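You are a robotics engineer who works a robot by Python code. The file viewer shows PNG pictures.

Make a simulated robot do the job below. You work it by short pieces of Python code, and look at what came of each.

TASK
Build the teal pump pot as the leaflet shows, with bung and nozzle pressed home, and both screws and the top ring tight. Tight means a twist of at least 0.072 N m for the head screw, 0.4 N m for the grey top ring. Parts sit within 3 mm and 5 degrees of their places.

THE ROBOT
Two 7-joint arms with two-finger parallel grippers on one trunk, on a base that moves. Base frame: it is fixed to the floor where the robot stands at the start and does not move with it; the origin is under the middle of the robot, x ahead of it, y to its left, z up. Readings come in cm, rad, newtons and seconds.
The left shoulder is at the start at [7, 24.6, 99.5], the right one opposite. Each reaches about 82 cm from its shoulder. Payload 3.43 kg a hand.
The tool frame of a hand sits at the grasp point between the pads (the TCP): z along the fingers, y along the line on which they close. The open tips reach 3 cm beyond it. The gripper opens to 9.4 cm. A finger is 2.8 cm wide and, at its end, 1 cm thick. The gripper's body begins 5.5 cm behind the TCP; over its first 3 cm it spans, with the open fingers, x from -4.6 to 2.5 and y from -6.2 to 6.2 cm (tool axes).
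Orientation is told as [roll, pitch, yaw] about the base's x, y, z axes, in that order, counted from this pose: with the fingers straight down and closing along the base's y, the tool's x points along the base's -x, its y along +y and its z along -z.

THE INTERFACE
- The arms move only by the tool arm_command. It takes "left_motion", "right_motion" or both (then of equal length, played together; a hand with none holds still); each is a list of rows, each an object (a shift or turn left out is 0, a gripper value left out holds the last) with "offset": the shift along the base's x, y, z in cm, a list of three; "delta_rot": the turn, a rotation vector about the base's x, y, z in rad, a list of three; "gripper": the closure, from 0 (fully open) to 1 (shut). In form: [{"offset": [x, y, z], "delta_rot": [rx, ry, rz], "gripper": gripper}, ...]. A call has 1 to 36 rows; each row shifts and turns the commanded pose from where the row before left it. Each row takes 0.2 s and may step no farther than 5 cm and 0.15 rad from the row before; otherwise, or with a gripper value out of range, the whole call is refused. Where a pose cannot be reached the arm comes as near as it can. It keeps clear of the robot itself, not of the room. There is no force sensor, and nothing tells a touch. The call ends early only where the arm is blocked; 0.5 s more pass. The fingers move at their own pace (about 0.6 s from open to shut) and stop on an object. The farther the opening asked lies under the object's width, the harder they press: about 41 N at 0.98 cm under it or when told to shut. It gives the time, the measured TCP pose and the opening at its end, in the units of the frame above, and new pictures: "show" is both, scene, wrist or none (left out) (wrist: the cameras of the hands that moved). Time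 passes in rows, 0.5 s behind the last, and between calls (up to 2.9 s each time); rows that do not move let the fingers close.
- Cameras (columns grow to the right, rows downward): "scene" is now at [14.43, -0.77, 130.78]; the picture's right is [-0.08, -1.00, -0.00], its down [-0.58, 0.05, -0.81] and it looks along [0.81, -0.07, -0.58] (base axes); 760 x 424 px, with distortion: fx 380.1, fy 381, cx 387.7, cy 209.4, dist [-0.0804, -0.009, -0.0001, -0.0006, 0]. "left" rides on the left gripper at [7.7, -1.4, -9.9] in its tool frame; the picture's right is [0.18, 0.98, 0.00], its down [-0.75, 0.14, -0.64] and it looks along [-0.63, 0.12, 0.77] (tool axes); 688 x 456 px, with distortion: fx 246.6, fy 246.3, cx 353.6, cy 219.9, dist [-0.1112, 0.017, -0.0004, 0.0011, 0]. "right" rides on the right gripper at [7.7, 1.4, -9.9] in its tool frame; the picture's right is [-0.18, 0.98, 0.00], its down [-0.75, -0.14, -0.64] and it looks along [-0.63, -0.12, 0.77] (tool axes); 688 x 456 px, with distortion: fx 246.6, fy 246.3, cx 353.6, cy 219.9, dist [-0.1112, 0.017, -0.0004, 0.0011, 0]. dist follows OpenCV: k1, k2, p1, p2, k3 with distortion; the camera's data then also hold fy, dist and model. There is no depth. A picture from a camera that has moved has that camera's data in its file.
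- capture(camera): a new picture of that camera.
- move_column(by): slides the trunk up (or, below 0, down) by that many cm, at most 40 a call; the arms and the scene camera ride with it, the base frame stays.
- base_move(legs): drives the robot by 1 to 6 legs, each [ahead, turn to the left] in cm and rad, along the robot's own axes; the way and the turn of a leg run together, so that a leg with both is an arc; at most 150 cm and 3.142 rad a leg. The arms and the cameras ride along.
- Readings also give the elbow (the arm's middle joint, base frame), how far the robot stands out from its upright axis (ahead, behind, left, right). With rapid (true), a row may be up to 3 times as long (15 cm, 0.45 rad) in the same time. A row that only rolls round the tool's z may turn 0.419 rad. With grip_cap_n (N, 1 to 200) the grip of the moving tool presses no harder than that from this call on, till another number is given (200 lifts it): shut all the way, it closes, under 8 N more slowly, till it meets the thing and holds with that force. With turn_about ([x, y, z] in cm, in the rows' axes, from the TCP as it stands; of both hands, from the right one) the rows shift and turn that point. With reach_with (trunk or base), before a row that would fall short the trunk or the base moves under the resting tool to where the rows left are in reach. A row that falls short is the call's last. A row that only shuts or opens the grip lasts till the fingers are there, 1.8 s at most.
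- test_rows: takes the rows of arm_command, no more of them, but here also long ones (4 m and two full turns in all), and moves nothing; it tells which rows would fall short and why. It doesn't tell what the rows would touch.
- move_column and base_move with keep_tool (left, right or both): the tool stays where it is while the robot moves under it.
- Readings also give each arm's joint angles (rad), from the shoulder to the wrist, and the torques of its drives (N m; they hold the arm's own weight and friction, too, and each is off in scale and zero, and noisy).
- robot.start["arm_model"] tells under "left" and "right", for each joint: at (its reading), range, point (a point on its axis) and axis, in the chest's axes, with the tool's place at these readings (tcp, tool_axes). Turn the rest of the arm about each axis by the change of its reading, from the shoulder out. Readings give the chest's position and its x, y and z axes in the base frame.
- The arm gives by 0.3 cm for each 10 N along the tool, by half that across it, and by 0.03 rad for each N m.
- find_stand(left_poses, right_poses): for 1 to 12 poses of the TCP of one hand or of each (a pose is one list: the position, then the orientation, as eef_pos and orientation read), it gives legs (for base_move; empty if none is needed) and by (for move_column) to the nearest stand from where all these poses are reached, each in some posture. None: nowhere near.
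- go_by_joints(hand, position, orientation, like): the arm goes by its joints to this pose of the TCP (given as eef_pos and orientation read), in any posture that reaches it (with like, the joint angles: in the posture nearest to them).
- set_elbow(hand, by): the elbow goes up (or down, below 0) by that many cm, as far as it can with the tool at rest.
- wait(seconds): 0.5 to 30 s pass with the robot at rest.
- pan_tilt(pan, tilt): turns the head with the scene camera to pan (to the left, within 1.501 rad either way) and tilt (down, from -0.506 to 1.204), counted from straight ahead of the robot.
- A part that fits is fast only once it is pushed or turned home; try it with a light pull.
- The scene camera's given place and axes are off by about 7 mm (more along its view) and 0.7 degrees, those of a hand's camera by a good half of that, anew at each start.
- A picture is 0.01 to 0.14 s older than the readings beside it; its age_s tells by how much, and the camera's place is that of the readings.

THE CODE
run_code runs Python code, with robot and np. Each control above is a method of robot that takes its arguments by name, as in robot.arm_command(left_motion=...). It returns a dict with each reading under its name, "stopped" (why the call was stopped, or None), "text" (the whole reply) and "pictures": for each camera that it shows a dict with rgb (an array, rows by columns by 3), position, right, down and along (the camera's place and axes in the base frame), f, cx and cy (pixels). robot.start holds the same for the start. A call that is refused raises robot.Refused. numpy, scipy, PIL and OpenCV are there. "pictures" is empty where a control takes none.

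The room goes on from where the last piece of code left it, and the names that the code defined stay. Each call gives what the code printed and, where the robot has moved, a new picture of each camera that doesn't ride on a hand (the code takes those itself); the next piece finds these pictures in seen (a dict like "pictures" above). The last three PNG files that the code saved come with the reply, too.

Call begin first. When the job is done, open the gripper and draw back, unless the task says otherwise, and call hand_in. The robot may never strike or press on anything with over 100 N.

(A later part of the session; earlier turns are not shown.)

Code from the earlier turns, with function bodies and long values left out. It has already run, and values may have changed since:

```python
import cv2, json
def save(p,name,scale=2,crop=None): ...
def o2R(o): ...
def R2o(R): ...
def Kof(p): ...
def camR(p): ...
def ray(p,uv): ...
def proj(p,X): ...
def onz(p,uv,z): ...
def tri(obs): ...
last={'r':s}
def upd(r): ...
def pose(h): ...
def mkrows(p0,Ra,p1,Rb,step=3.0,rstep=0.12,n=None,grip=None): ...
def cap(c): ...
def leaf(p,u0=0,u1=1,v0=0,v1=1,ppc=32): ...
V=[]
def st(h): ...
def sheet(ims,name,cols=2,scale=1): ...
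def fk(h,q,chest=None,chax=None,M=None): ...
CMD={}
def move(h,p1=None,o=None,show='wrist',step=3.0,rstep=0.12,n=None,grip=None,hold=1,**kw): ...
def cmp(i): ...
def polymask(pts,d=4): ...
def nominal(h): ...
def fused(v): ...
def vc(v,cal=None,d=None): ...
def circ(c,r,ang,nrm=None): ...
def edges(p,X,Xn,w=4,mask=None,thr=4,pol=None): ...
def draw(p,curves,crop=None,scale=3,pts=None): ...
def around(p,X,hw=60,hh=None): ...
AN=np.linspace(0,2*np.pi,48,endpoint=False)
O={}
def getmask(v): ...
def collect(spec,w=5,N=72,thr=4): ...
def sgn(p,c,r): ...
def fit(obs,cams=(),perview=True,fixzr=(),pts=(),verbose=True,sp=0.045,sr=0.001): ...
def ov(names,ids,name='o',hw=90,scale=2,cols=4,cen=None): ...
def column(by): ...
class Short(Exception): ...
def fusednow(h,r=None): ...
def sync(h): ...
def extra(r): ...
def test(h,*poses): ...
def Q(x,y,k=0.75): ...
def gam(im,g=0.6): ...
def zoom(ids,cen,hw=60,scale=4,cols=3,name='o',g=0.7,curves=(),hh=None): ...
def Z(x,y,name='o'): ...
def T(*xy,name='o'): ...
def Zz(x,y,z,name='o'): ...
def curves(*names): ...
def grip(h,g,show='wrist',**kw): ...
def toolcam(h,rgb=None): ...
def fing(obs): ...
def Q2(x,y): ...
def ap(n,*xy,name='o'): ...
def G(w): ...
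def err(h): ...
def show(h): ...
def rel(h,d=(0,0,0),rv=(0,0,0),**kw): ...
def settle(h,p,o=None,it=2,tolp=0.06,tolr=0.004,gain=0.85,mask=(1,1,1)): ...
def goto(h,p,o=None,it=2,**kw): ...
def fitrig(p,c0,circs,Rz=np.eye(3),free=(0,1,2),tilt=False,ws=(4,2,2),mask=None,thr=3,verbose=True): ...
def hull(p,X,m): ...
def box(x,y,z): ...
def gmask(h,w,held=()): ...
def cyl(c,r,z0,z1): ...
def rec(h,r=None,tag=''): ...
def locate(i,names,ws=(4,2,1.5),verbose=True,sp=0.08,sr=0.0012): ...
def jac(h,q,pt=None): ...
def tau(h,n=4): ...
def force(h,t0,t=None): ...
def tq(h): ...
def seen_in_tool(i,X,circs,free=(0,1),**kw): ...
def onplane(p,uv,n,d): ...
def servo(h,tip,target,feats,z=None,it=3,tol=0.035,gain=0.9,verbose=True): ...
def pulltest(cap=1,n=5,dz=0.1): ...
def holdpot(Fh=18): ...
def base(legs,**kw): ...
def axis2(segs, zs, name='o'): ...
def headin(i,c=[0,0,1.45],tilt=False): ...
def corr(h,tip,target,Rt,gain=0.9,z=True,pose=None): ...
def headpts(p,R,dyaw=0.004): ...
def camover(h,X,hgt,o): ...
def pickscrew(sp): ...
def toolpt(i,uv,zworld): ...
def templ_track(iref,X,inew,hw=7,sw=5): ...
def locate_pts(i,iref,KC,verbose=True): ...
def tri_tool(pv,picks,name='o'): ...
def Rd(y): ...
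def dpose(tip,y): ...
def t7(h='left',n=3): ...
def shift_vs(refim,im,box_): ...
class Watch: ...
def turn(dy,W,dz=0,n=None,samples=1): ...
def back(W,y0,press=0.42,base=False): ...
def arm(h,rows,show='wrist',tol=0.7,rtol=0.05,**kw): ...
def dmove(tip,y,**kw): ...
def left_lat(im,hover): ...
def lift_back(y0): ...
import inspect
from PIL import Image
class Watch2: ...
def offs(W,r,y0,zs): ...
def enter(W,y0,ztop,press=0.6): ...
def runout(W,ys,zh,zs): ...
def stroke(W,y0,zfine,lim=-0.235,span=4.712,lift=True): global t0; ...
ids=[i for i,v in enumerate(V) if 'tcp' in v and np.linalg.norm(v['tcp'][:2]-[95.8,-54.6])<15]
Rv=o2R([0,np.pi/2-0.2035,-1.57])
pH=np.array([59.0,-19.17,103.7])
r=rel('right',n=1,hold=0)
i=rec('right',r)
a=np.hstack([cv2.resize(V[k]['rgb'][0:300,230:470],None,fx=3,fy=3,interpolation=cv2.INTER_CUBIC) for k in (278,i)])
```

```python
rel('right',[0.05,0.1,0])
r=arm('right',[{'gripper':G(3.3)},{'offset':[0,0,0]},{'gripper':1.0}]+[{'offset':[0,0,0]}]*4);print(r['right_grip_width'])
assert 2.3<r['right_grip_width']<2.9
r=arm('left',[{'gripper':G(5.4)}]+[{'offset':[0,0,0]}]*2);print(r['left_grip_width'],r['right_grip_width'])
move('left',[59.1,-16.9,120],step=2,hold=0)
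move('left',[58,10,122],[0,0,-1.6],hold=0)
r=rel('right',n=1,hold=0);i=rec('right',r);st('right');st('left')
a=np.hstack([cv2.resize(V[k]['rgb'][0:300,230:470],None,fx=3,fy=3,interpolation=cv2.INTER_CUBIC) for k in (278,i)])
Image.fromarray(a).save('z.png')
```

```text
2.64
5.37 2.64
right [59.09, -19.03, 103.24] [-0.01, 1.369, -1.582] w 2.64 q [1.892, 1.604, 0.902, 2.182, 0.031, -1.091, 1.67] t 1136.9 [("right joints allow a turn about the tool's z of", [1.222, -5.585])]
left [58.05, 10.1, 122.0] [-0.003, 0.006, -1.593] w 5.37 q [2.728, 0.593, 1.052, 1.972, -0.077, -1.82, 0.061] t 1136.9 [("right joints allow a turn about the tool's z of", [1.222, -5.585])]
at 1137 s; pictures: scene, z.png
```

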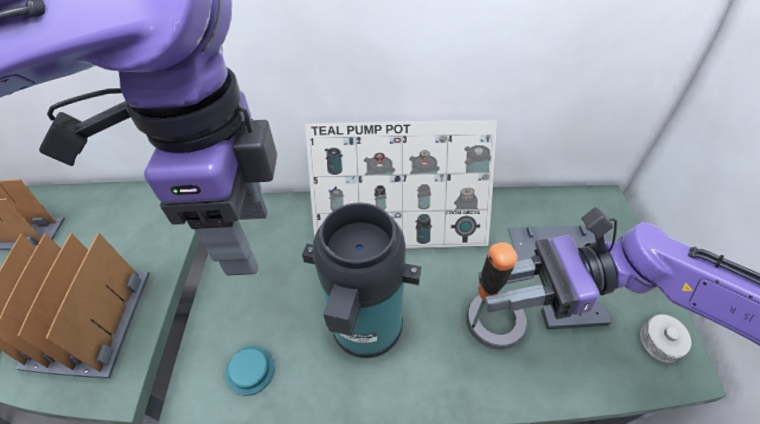

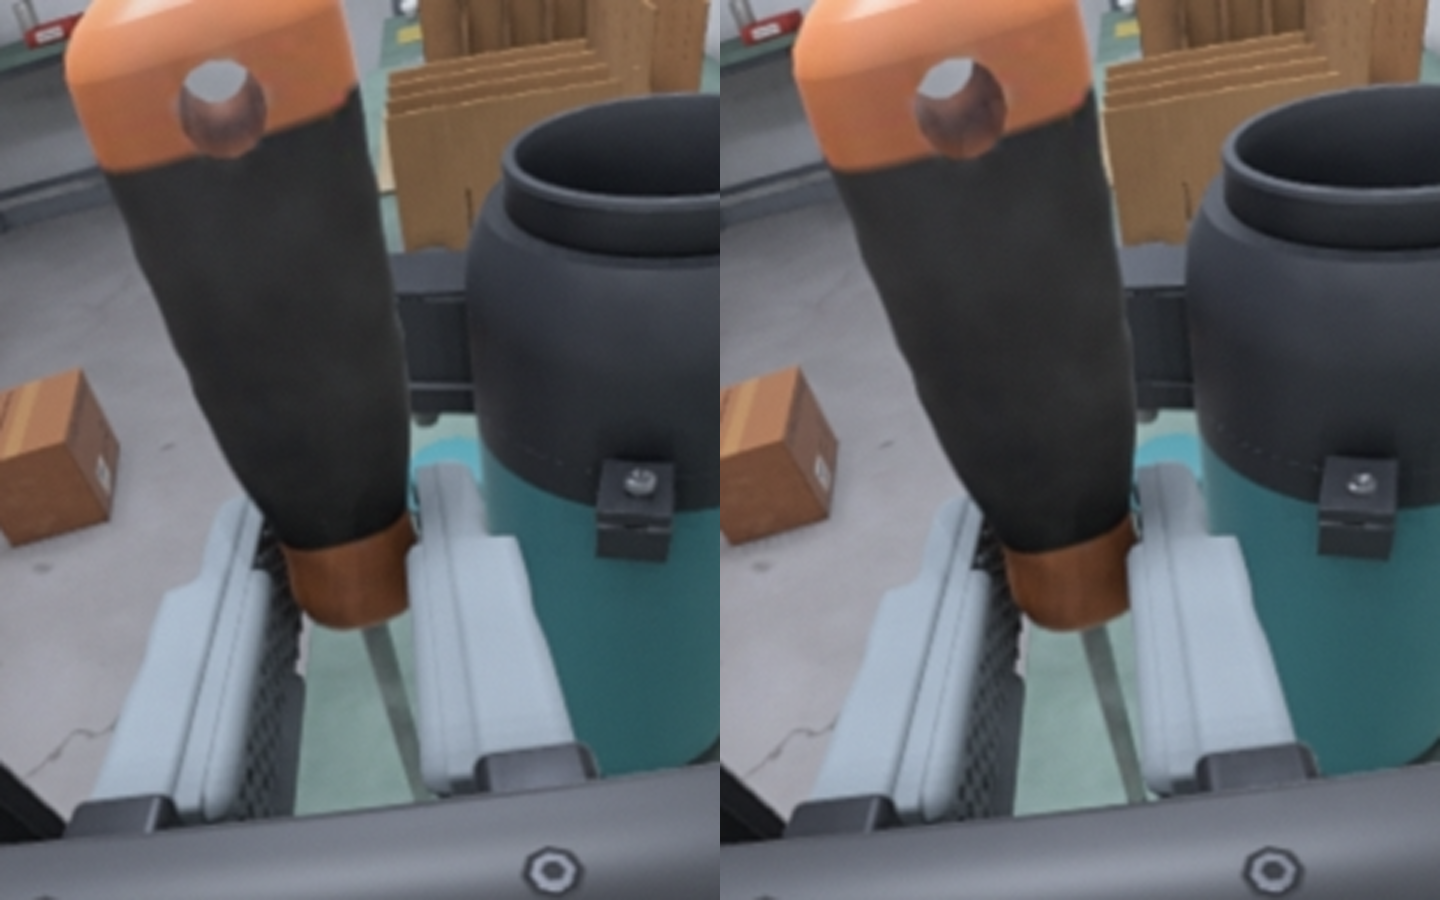

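```python
move('left',[55,32,118],[0,0,0],hold=0,grip=0.0)
move('right',pH+[0,-6,2],Rv,hold=0);move('right',[62,-32,108],[0,0.1,-1.3],hold=0);move('right',[64,-36,110],[0,0,0],hold=0)
test('right',([72,-50,104],[0,-0.13,1.49]))
move('right',[72,-50,104],[0,-0.13,1.49]);st('right');print(last['r']['right_elbow'])
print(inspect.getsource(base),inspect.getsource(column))
```

```text
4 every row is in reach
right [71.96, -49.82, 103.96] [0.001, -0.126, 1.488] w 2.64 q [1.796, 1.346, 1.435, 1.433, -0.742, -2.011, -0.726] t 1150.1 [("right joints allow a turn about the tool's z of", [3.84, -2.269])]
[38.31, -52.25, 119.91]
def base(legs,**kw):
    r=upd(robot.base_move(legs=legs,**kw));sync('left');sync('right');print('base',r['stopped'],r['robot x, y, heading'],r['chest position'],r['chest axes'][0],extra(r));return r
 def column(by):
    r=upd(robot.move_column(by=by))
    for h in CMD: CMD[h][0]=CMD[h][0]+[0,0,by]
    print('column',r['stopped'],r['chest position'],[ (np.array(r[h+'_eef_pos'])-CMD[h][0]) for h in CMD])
at 1150 s; pictures: scene
```

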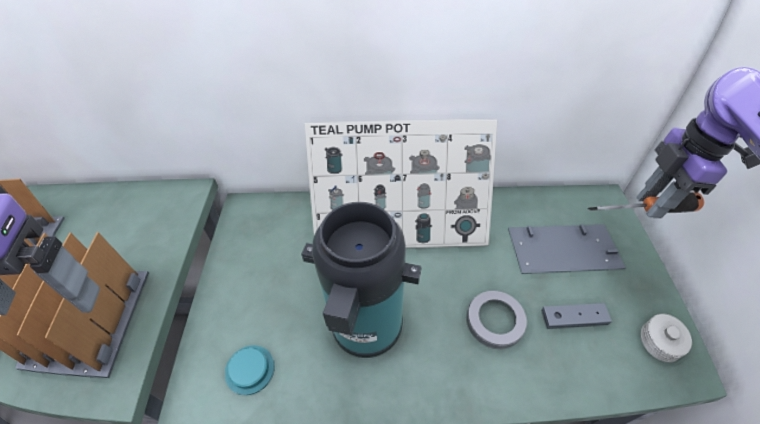

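```python
base([[17.7,0]]);column(-12.8)
test('right',([95.85,-54.55,83.7],[0,-0.13,1.49]),([95.85,-54.55,75.6],[0,-0.13,1.49]))
r=goto('right',[95.85,-54.55,80],[0,-0.13,1.49],step=2.5);r=rel('right',n=1,hold=0);i=rec('right',r);st('right')
Image.fromarray(np.hstack([V[277]['rgb'],V[i]['rgb']])).save('z.png')
```

```text
base None [39.8, -0.08, 0.003] [39.7, -0.06, 118.09] [1.0, -0.0003, 0.001] []
column None [39.76, 0.15, 105.36] [array([ 0.16 , -0.03 ,  0.046]), array([0.095, 0.036, 0.044])]
2 every row is in reach
right [95.84, -54.6, 79.99] [0.0, -0.129, 1.487] w 2.64 q [1.545, 1.054, 1.377, 0.887, -0.799, -1.688, -1.173] t 1157.9 [("right joints allow a turn about the tool's z of", [4.363, -1.92])]
at 1158 s; pictures: scene, z.png
```

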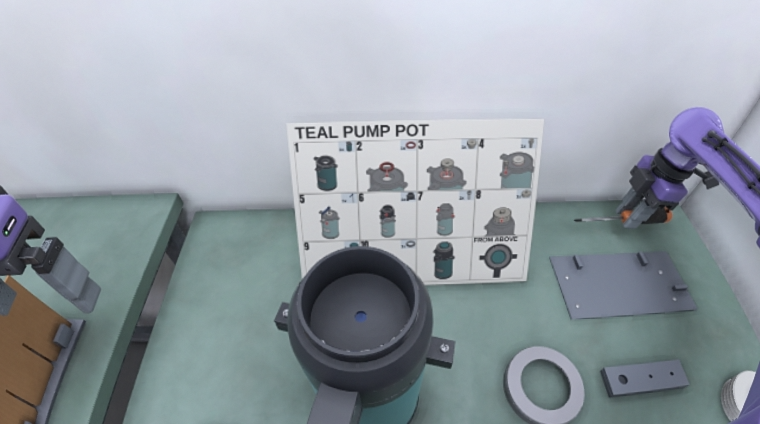

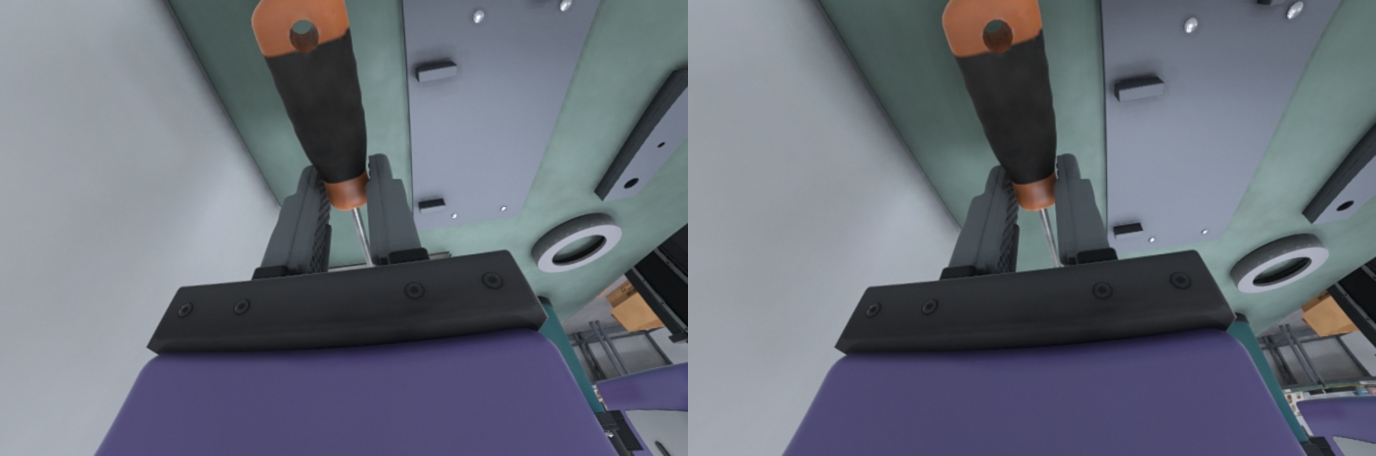

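```python
r=goto('right',[95.85,-54.55,76.6],[0,-0.13,1.49],step=1.2);tb=tq('right')
r=move('right',CMD['right'][0]+[0,0,-1.05],step=0.4);st('right');print(force('right',tb))
r=arm('right',[{'gripper':G(2.9)},{'offset':[0,0,0]},{'gripper':G(3.6)},{'gripper':G(5.0)},{'offset':[0,0,0]}]);i0=rec('right',r)
r=rel('right',[0,0,8],step=1.5);i=rec('right',r);st('right')
Image.fromarray(np.vstack([np.hstack([V[275]['rgb'],V[i0]['rgb']]),np.hstack([V[273]['rgb'],V[i]['rgb']])])).save('z.png')
```

```text
right [95.91, -54.5, 75.63] [0.0, -0.129, 1.499] w 2.64 q [1.395, 1.002, 1.466, 0.803, -0.853, -1.602, -1.26] t 1161.3 [("right joints allow a turn about the tool's z of", [4.363, -1.745])]
[ 5.446 -1.074  0.542  0.321  1.287  0.211]
right [95.93, -54.54, 83.65] [0.0, -0.129, 1.497] w 5.04 q [1.58, 1.063, 1.435, 0.899, -0.799, -1.792, -1.119] t 1164.7 [("right joints allow a turn about the tool's z of", [4.712, -1.92])]
at 1165 s; pictures: scene, z.png
```

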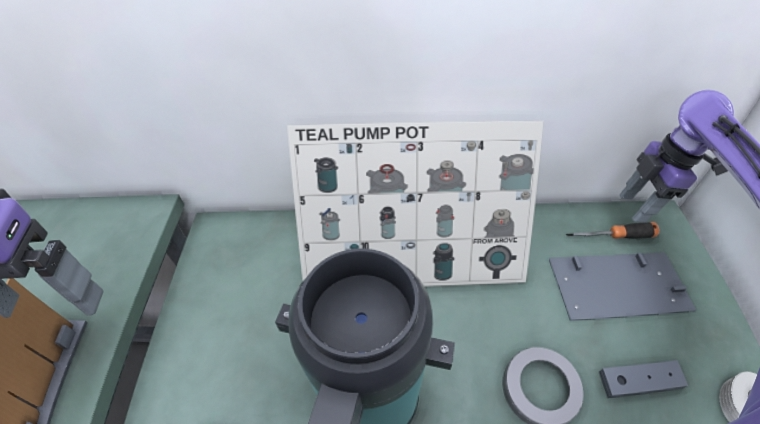

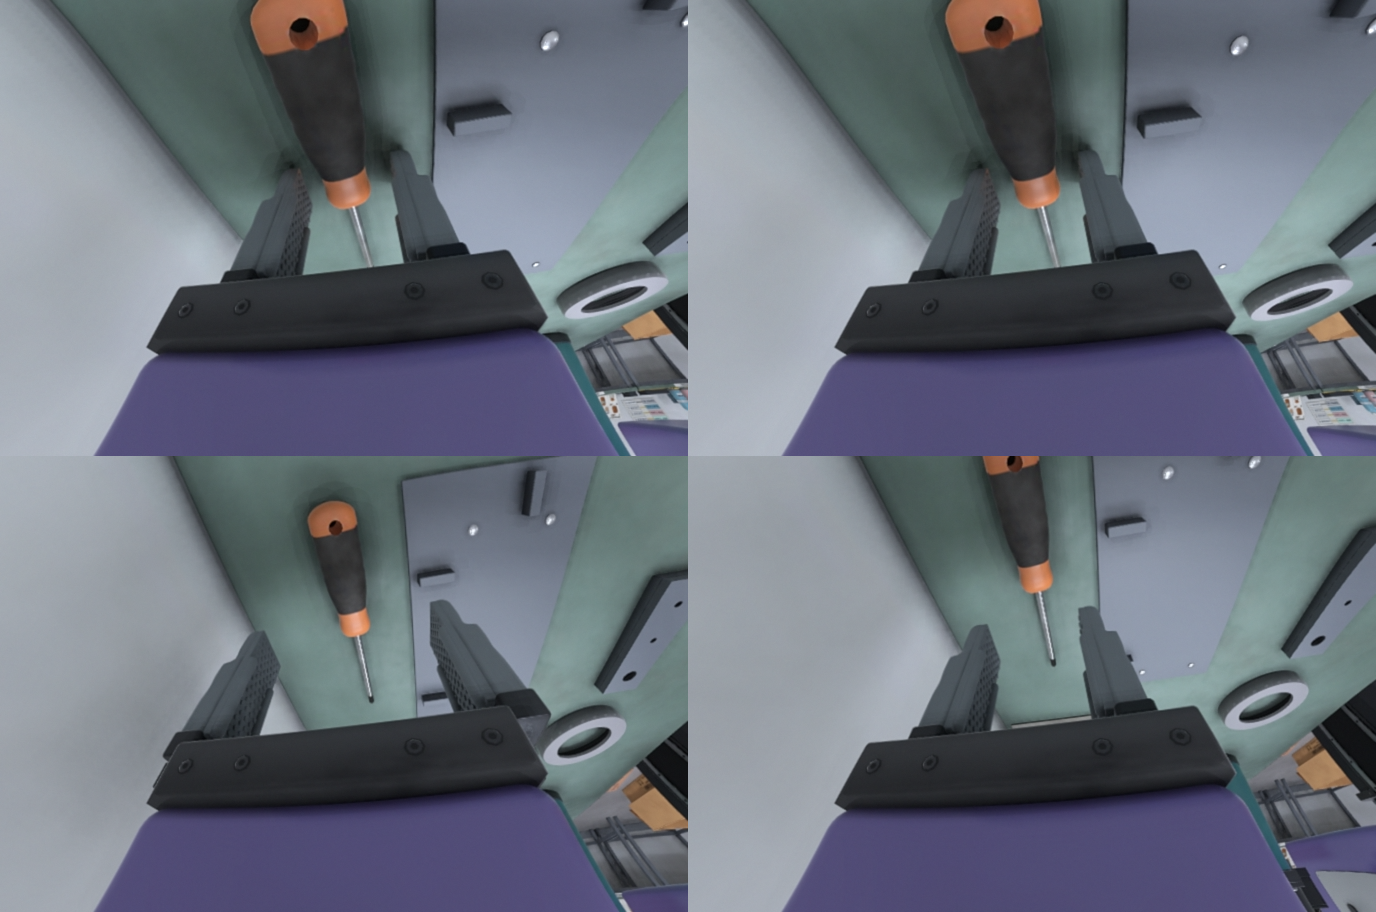

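```python
c=np.array([92,-10,85]);L=[]
for i,v in enumerate(V):
    if 'tcp' not in v: continue
    d=c-v['position'];L.append((np.linalg.norm(d),i,float(d@v['along']/np.linalg.norm(d)),np.round(v['position'],0).tolist()))
L=[l for l in sorted(L) if l[2]>0.75][:12];print(L)
Image.fromarray(np.vstack([np.hstack([V[L[k][1]]['rgb'] for k in (0,1)]),np.hstack([V[L[k][1]]['rgb'] for k in (2,3)])])).save('z.png')
import os;print(os.listdir('.'))
```

```text
[(np.float64(22.11376042196352), 76, 0.7709109475142943, [74.0, -21.0, 91.0]), (np.float64(22.54141299918885), 71, 0.8079347111317005, [74.0, -21.0, 92.0]), (np.float64(22.544731091765094), 72, 0.8081136974241728, [74.0, -21.0, 92.0]), (np.float64(25.294404519577053), 37, 0.7999396065773968, [72.0, -23.0, 92.0]), (np.float64(27.592899448952444), 38, 0.8940335917085563, [68.0, -24.0, 85.0]), (np.float64(30.633930534621243), 36, 0.7632960117074675, [66.0, -24.0, 94.0]), (np.float64(31.984923010693656), 151, 0.8179744247392081, [71.0, -11.0, 109.0]), (np.float64(32.00976413533846), 164, 0.8164567189405709, [71.0, -11.0, 109.0]), (np.float64(32.22029484657147), 163, 0.8157388107451408, [70.0, -11.0, 109.0]), (np.float64(32.584740293579145), 125, 0.820765909411591, [71.0, -11.0, 110.0]), (np.float64(38.05823038450421), 247, 0.8107869621957982, [63.0, -16.0, 109.0]), (np.float64(38.08608801124107), 246, 0.8109082768197283, [63.0, -16.0, 109.0])]
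['o3.png', 'now.json', '.link', 'r.png', '.new', 'a.png', '.mark', '.shown', 'o1.png', 'l.png', 'z.png', 'lf2.png', 'printed.txt', 'lf.png', 'o2.png', 'pics', 'o.png']
at 1165 s; pictures: z.png
```

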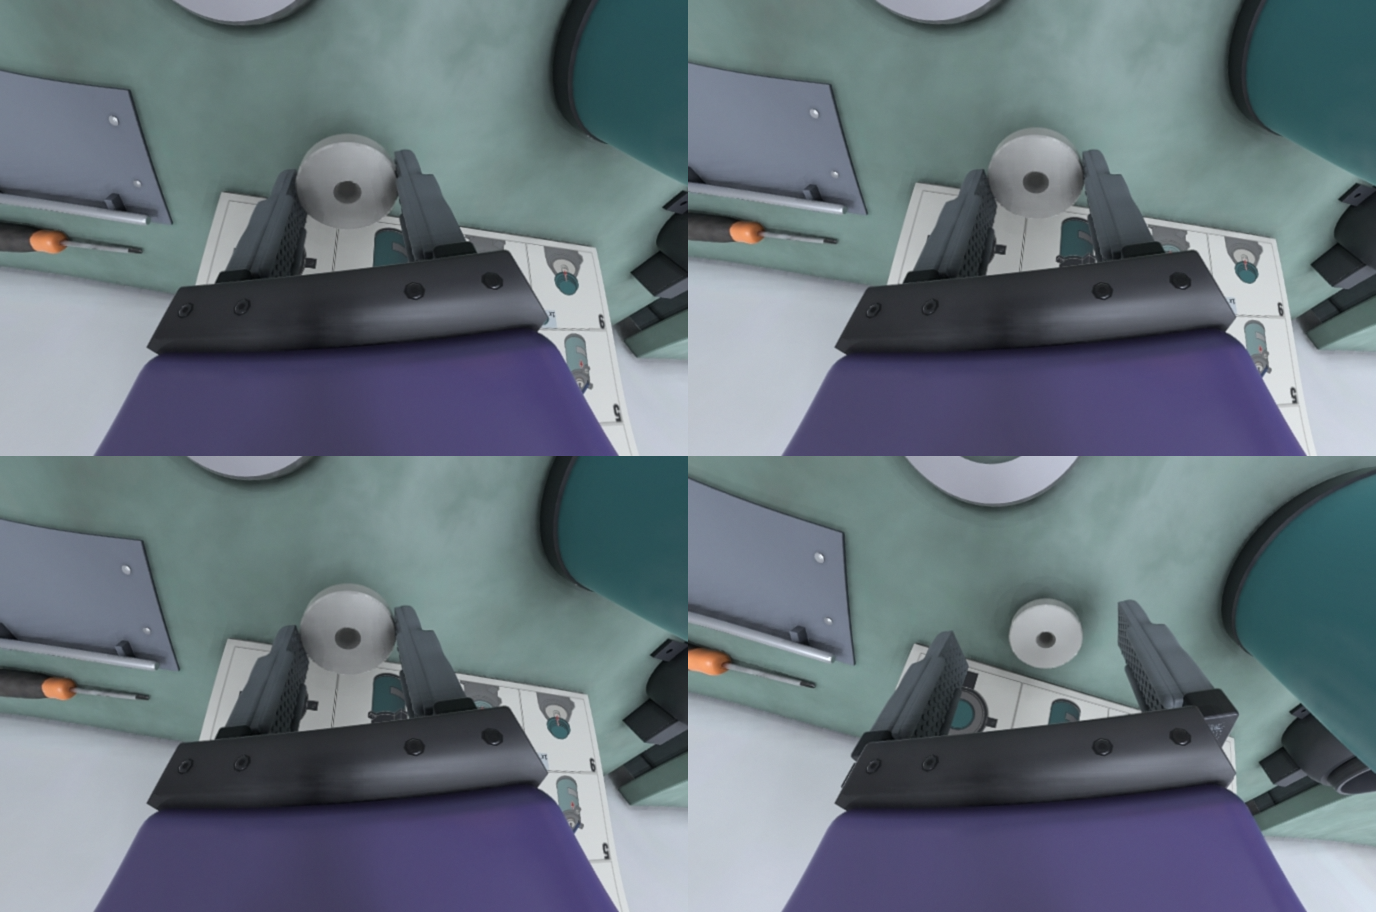

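```python
for f in ('lf.png','lf2.png'):
    I=Image.open(f);print(I.size);I.copy().save('c_'+f)
```

```text
(1344, 780)
(1260, 780)
at 1165 s; pictures: c_lf.png, c_lf2.png
```

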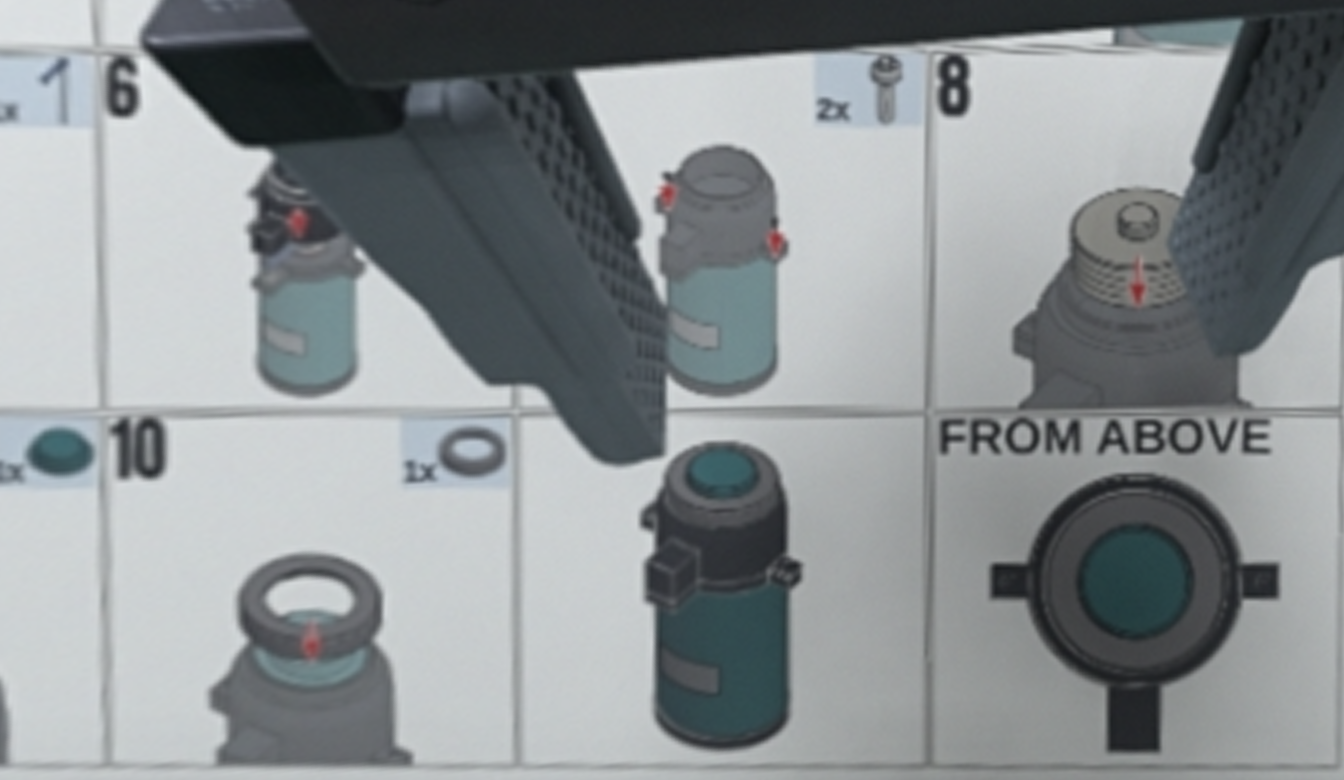

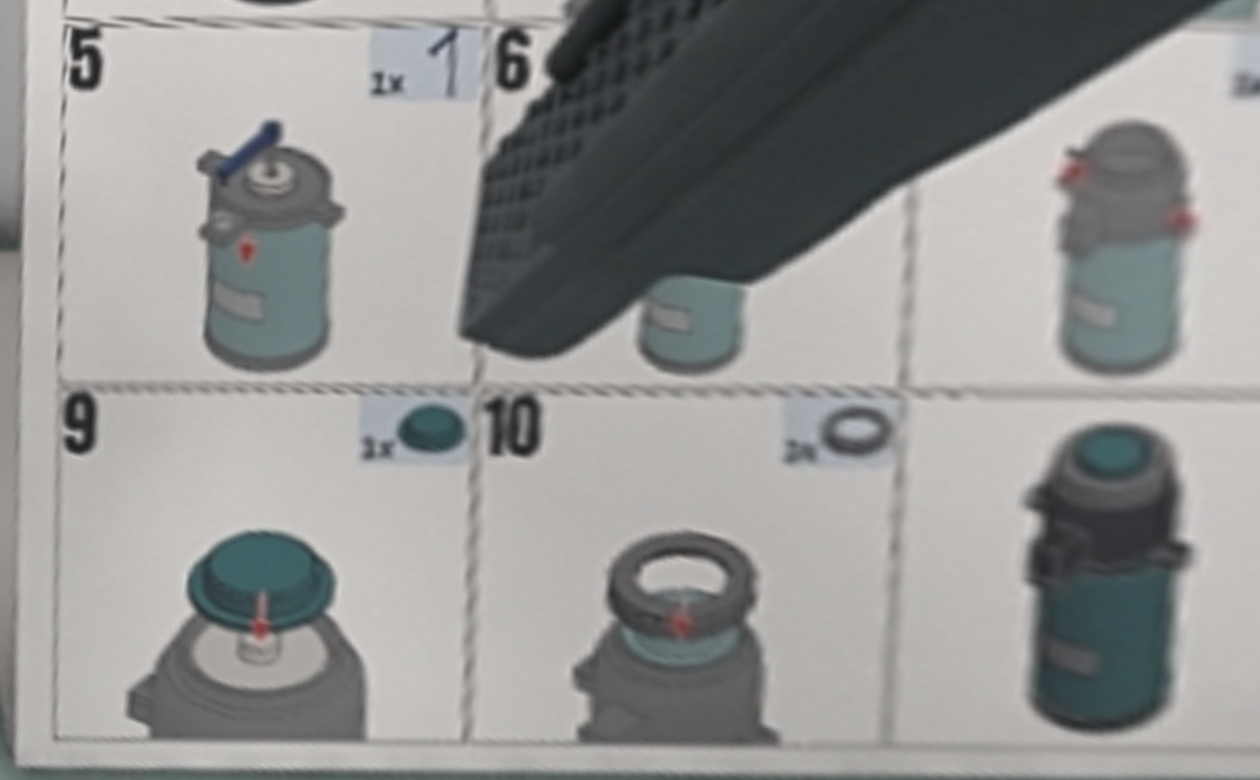

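```python
move('right',[85,-55,92],[0,0,1.0],hold=0);move('right',[78,-58,92],[0,0,0.0],hold=0)
base([[-17.7,0]])
print(O['be'],O['bt'],O['gr'],O['h2']);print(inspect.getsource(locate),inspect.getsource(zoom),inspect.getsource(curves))
r=goto('right',[58.45,-61.9,84],[0,0,0],grip=G(5.0));r=rel('right',n=1,hold=0);i=rec('right',r);st('right');print(r['right_elbow'])
Image.fromarray(V[i]['rgb']).save('r.png')
```

```text
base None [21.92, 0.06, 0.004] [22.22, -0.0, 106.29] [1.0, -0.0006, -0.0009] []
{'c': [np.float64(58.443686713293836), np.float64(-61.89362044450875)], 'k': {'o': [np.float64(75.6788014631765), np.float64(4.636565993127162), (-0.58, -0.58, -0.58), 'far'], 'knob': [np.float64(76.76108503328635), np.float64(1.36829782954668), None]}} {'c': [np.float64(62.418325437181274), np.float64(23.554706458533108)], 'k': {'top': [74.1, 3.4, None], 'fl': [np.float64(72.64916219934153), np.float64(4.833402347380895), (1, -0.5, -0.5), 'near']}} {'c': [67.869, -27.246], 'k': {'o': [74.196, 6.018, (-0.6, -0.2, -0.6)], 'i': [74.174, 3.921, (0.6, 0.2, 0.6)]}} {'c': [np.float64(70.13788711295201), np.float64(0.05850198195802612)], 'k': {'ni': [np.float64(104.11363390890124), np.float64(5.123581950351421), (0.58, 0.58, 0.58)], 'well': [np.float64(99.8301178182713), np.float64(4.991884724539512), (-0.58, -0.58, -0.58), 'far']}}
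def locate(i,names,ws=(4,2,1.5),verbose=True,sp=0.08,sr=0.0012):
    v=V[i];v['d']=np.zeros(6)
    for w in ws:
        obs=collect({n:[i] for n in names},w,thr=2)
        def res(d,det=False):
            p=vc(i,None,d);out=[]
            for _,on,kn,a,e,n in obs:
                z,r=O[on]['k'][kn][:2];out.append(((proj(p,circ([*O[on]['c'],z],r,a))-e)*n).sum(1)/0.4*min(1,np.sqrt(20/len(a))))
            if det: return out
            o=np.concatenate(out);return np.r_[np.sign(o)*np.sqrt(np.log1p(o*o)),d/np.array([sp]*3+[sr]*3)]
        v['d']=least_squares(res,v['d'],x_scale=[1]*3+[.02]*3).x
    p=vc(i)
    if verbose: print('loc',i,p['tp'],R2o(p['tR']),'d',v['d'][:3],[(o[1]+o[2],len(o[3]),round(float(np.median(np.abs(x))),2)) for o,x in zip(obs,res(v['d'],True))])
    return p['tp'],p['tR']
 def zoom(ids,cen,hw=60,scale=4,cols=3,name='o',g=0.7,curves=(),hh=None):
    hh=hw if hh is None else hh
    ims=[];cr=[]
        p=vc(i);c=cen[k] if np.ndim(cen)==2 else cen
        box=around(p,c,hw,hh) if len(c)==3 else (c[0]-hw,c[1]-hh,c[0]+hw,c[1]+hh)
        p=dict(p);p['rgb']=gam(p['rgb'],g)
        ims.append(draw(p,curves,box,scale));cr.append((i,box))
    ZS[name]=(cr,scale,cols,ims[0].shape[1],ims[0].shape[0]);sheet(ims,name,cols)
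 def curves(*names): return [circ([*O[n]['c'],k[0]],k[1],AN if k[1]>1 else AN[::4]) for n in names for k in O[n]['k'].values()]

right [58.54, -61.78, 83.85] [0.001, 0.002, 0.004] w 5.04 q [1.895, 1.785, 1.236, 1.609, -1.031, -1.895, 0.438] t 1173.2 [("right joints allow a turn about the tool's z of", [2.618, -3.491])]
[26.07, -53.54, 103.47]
at 1173 s; pictures: scene, r.png
```

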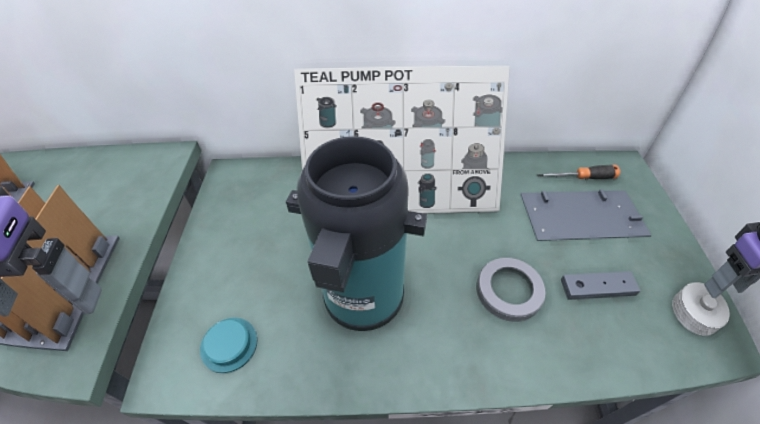

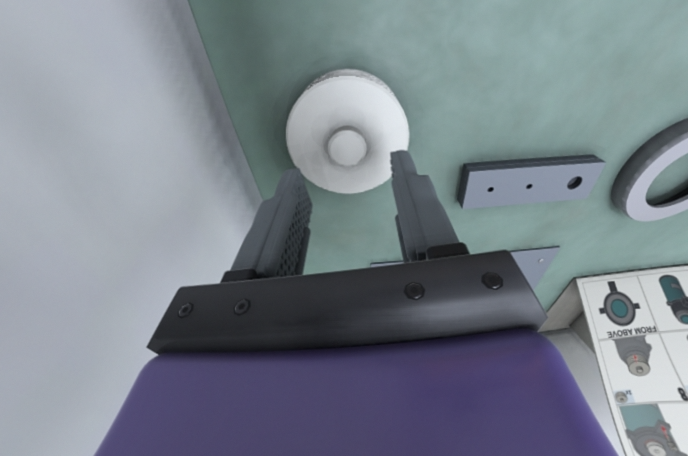

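```python
i1=i
r=goto('right',[58.45,-61.9,80.3],[0,0,0],step=1.5);r=rel('right',n=1,hold=0);i2=rec('right',r);st('right')
zoom([i1,i2],[58.44,-61.9,75.7],hw=95,scale=3.5,cols=2,curves=curves('be'),g=1.6)
```

```text
right [58.45, -61.84, 80.28] [-0.002, -0.005, -0.003] w 5.04 q [1.873, 1.782, 1.154, 1.6, -1.103, -1.738, 0.372] t 1176.0 [("right joints allow a turn about the tool's z of", [2.618, -3.316])]
at 1176 s; pictures: scene, o.png
```

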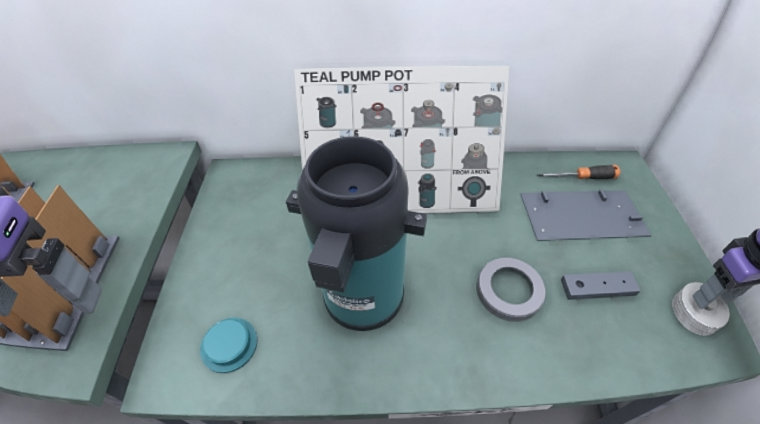

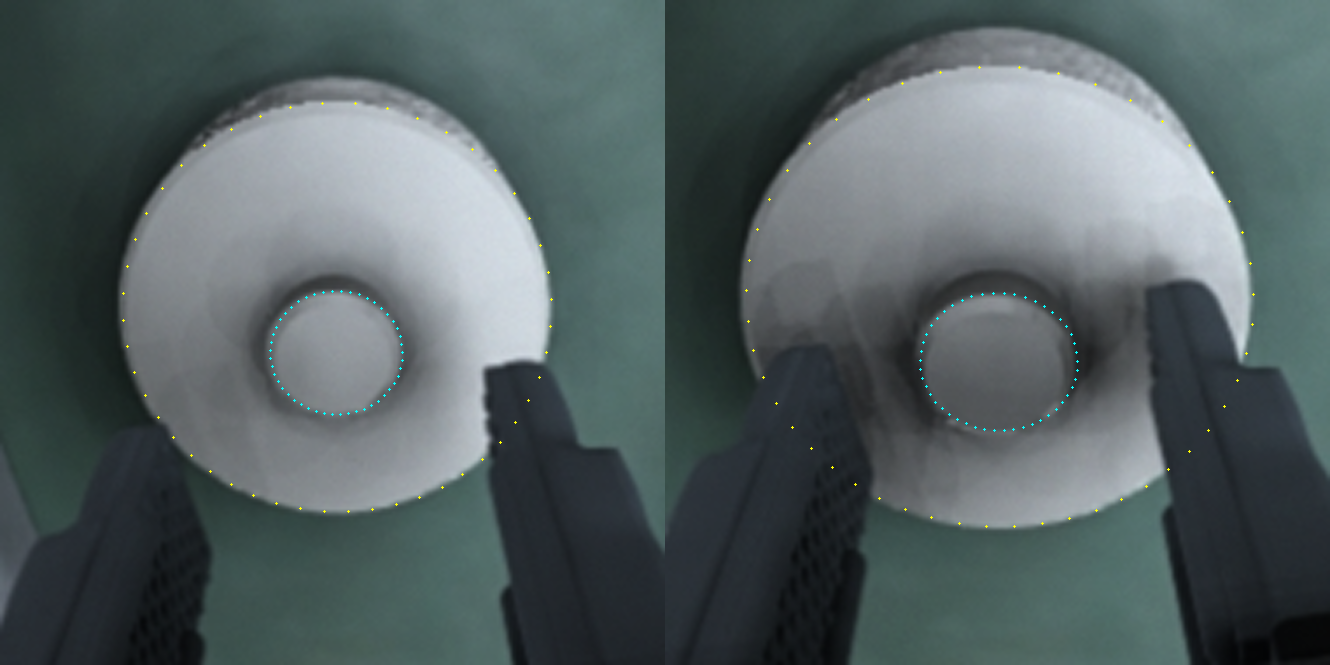

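```python
r=goto('right',[58.44,-61.9,78.8],[0,0,0],step=0.6);st('right')
r=arm('right',[{'gripper':G(3.4)},{'offset':[0,0,0]},{'gripper':1.0}]+[{'offset':[0,0,0]}]*8,grip_cap_n=25);i1=rec('right',r);print(r['right_grip_width'])
pg,Rg=fusednow('right');BEz=pg[2]-72.15;print(pg,BEz)
r=rel('right',[0,0,5],step=1.0);i2=rec('right',r);st('right')
Image.fromarray(np.hstack([cv2.resize(V[k]['rgb'][30:290,220:480],None,fx=2.5,fy=2.5,interpolation=cv2.INTER_CUBIC) for k in (i1,i2)])).save('z.png')
```

```text
right [58.48, -61.96, 78.73] [-0.003, 0.001, 0.006] w 5.04 q [1.862, 1.772, 1.121, 1.592, -1.126, -1.688, 0.346] t 1178.0 [("right joints allow a turn about the tool's z of", [2.618, -3.316])]
2.6
[ 58.466 -61.926  78.876] 6.726237040442896
right [58.42, -61.92, 83.58] [-0.008, 0.004, 0.001] w 2.6 q [1.894, 1.792, 1.237, 1.62, -1.042, -1.892, 0.443] t 1182.5 [("right joints allow a turn about the tool's z of", [2.618, -3.491])]
at 1183 s; pictures: scene, z.png
```

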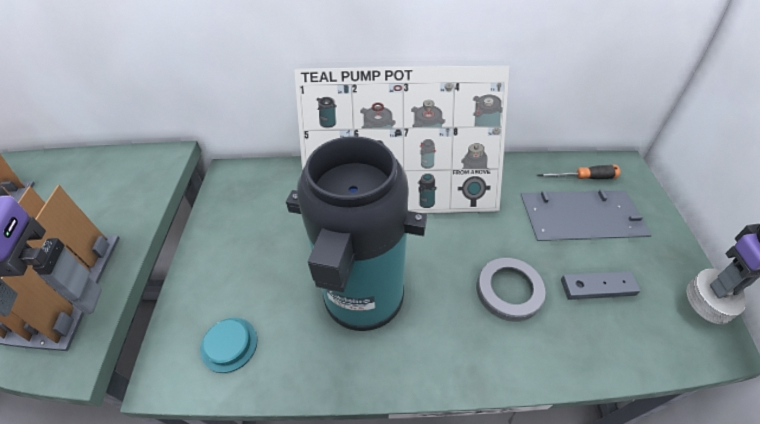

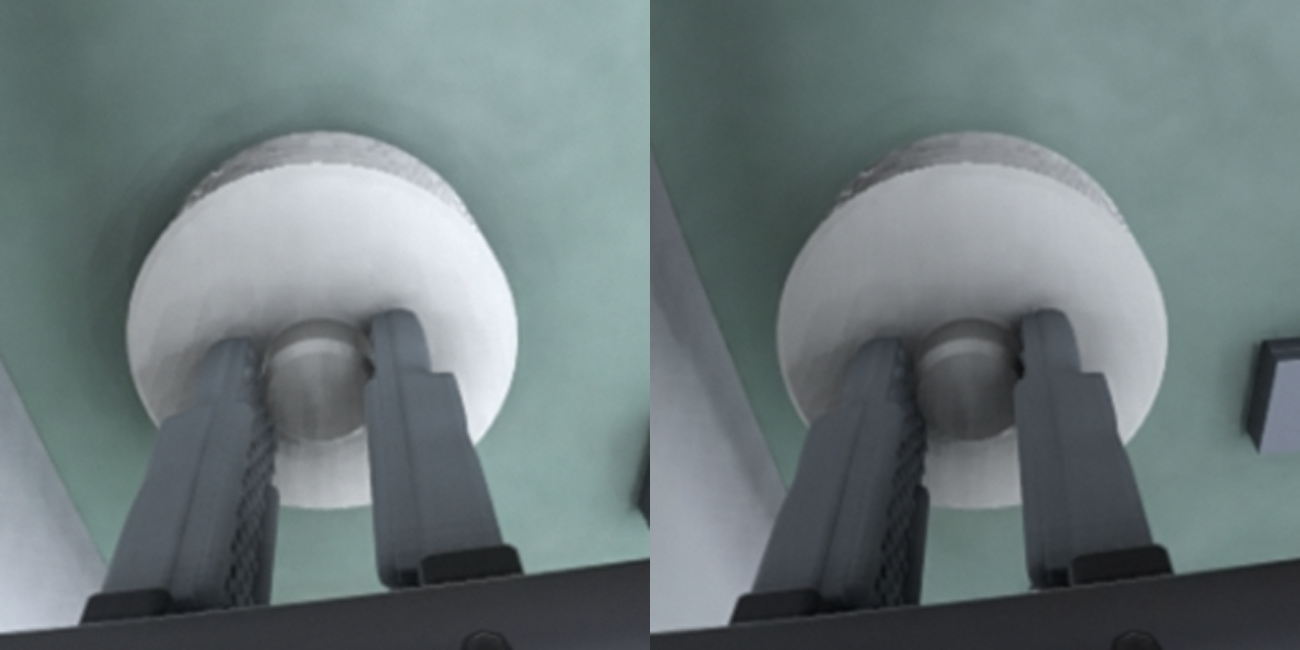

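```python
move('right',[60,-58,100],step=2.5,hold=0);column(12.0)
test('right',([66,-30,115],[0,0,0]),([70.14,0.03,114],[0,0,0]),([70.14,0.03,106.5],[0,0,0]))
move('right',[66,-30,115],[0,0,0],hold=0);move('right',[70.14,0.03,115],hold=0)
r=goto('right',[70.14,0.03,112.2],[0,0,0],step=1.5);r=rel('right',n=1,hold=0);i1=rec('right',r);st('right')
p,R=fusednow('right');print(p,R2o(R))
cb=circ([0,0,pg[2]-75.68],4.64,AN);pv=vc(i1);cb=pv['tp']+cb@pv['tR'].T
zoom([i1],[70.14,0.03,104],hw=140,scale=3.5,cols=1,curves=curves('h2')+[cb],g=0.8)
```

```text
column None [22.16, 0.05, 117.43] [array([-0.019,  0.125,  0.003]), array([-0.02, -0.14, -0.08])]
7 every row is in reach
right [70.09, 0.01, 112.38] [0.004, -0.007, -0.005] w 2.6 q [1.862, 0.298, 1.607, 1.508, -0.583, -2.103, 1.957] t 1194.8 [("right joints allow a turn about the tool's z of", [2.094, -5.411])]
[ 70.074  -0.043 112.243] [ 0.004 -0.006 -0.005]
at 1195 s; pictures: scene, o.png
```

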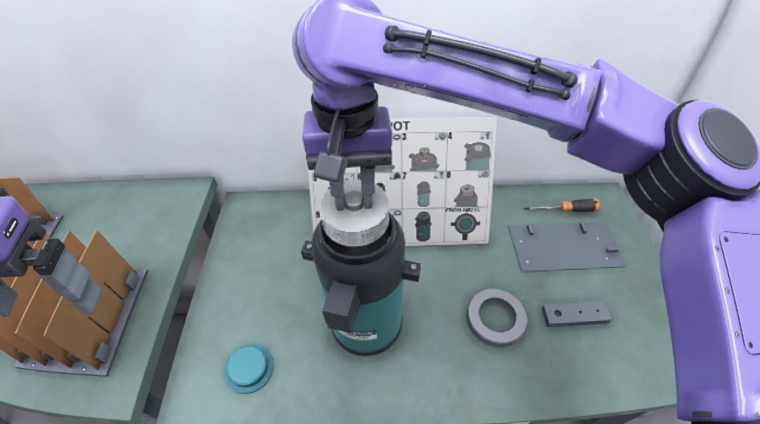

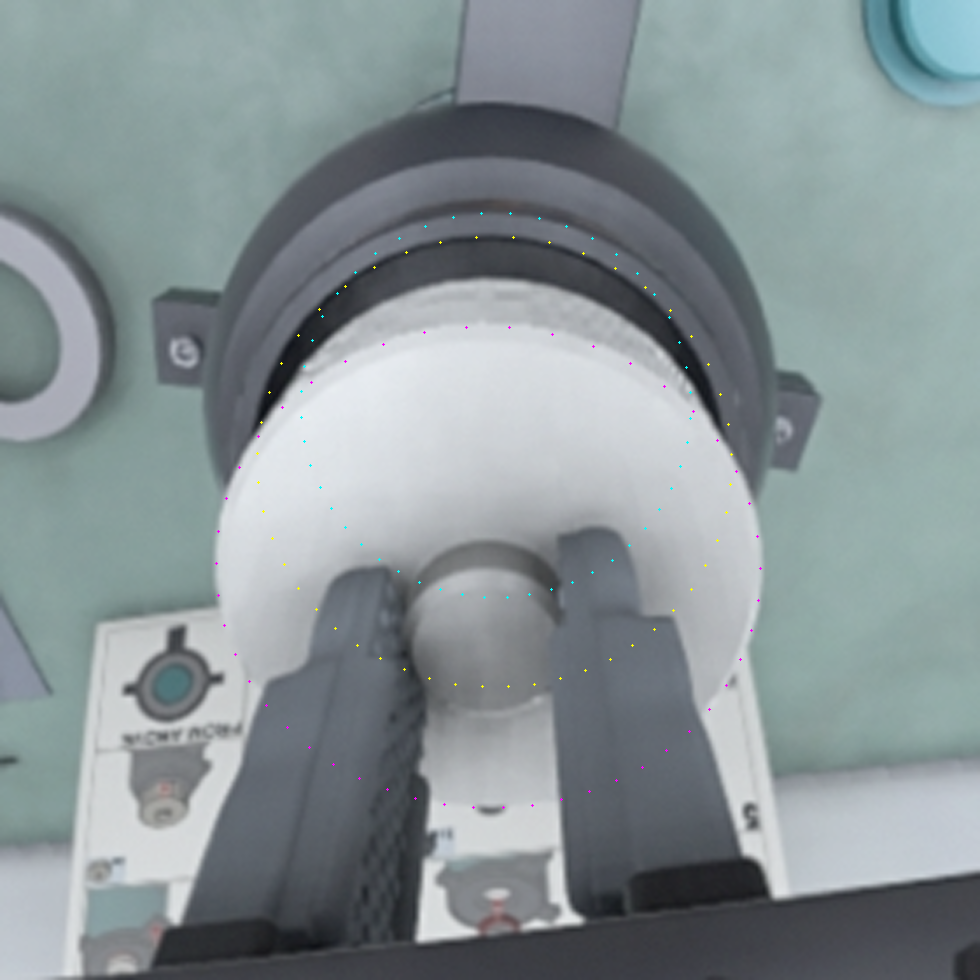

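```python
r=goto('right',[70.14,-0.04,111.6],[0,0,0],step=0.6);tb=tq('right')
for z in (110.5,109,107.6):
    r=move('right',CMD['right'][0]*[1,1,0]+[0,0,z+(CMD['right'][0][2]-fusednow('right')[0][2]) if z==110.5 else CMD['right'][0][2]-1.47],step=0.6);print(fusednow('right')[0],force('right',tb)[:3])
r=rel('right',n=1,hold=0);i1=rec('right',r);pv=vc(i1);cb=pv['tp']+circ([0,0,pg[2]-75.68],4.64,AN)@pv['tR'].T
zoom([i1],[70.14,0.03,104],hw=140,scale=3.5,cols=1,curves=[circ([70.14,-0.04,104.11],5.12,AN),cb],g=0.8)
```

```text
[ 70.084  -0.05  110.489] [-0.198  0.464  1.807]
[ 70.135  -0.032 108.991] [0.005 0.855 1.541]
[ 70.066  -0.091 107.53 ] [ 1.178  0.714 -1.043]
at 1201 s; pictures: scene, o.png
```

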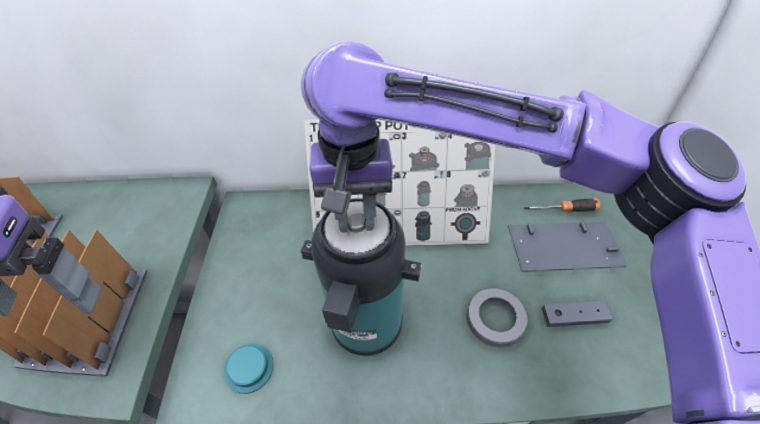

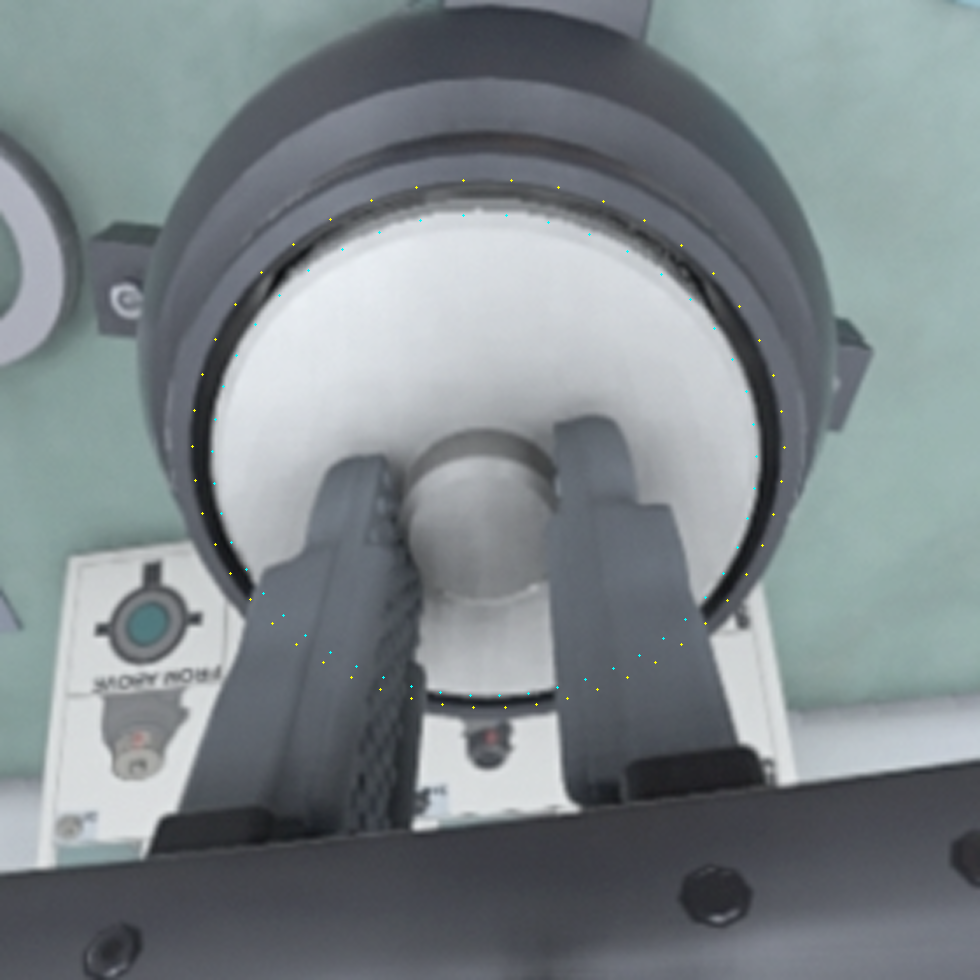

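```python
rel('right',[0.04,0,-0.4],step=0.4);tb=tq('right')
for k in range(8):
    r=rel('right',[0,0,-0.2]);F=force('right',tb);p=fusednow('right')[0];print(p,p-CMD['right'][0],F[:3])
    if F[2]>5 or p[2]<106.2: break
i1=rec('right',r);pv=vc(i1);cb=pv['tp']+circ([0,0,pg[2]-75.68],4.64,AN)@pv['tR'].T
zoom([i1],[70.14,0.03,104],hw=140,scale=3.5,cols=1,curves=[circ([70.14,-0.04,104.11],5.12,AN),cb],g=0.8)
```

```text
[ 70.136  -0.021 106.94 ] [-0.009 -0.036 -0.077] [-0.268 -1.086 -0.256]
[ 70.11   -0.039 106.851] [-0.036 -0.054  0.033] [ 0.324 -2.151  0.036]
[ 70.2     0.019 106.559] [ 0.054  0.005 -0.059] [-0.156 -0.954 -0.795]
[ 70.125  -0.029 106.467] [-0.021 -0.044  0.049] [-2.324 -3.719  0.5  ]
[ 70.133  -0.025 106.555] [-0.013 -0.04   0.337] [ 0.231 -1.483  6.564]
at 1204 s; pictures: scene, o.png
```

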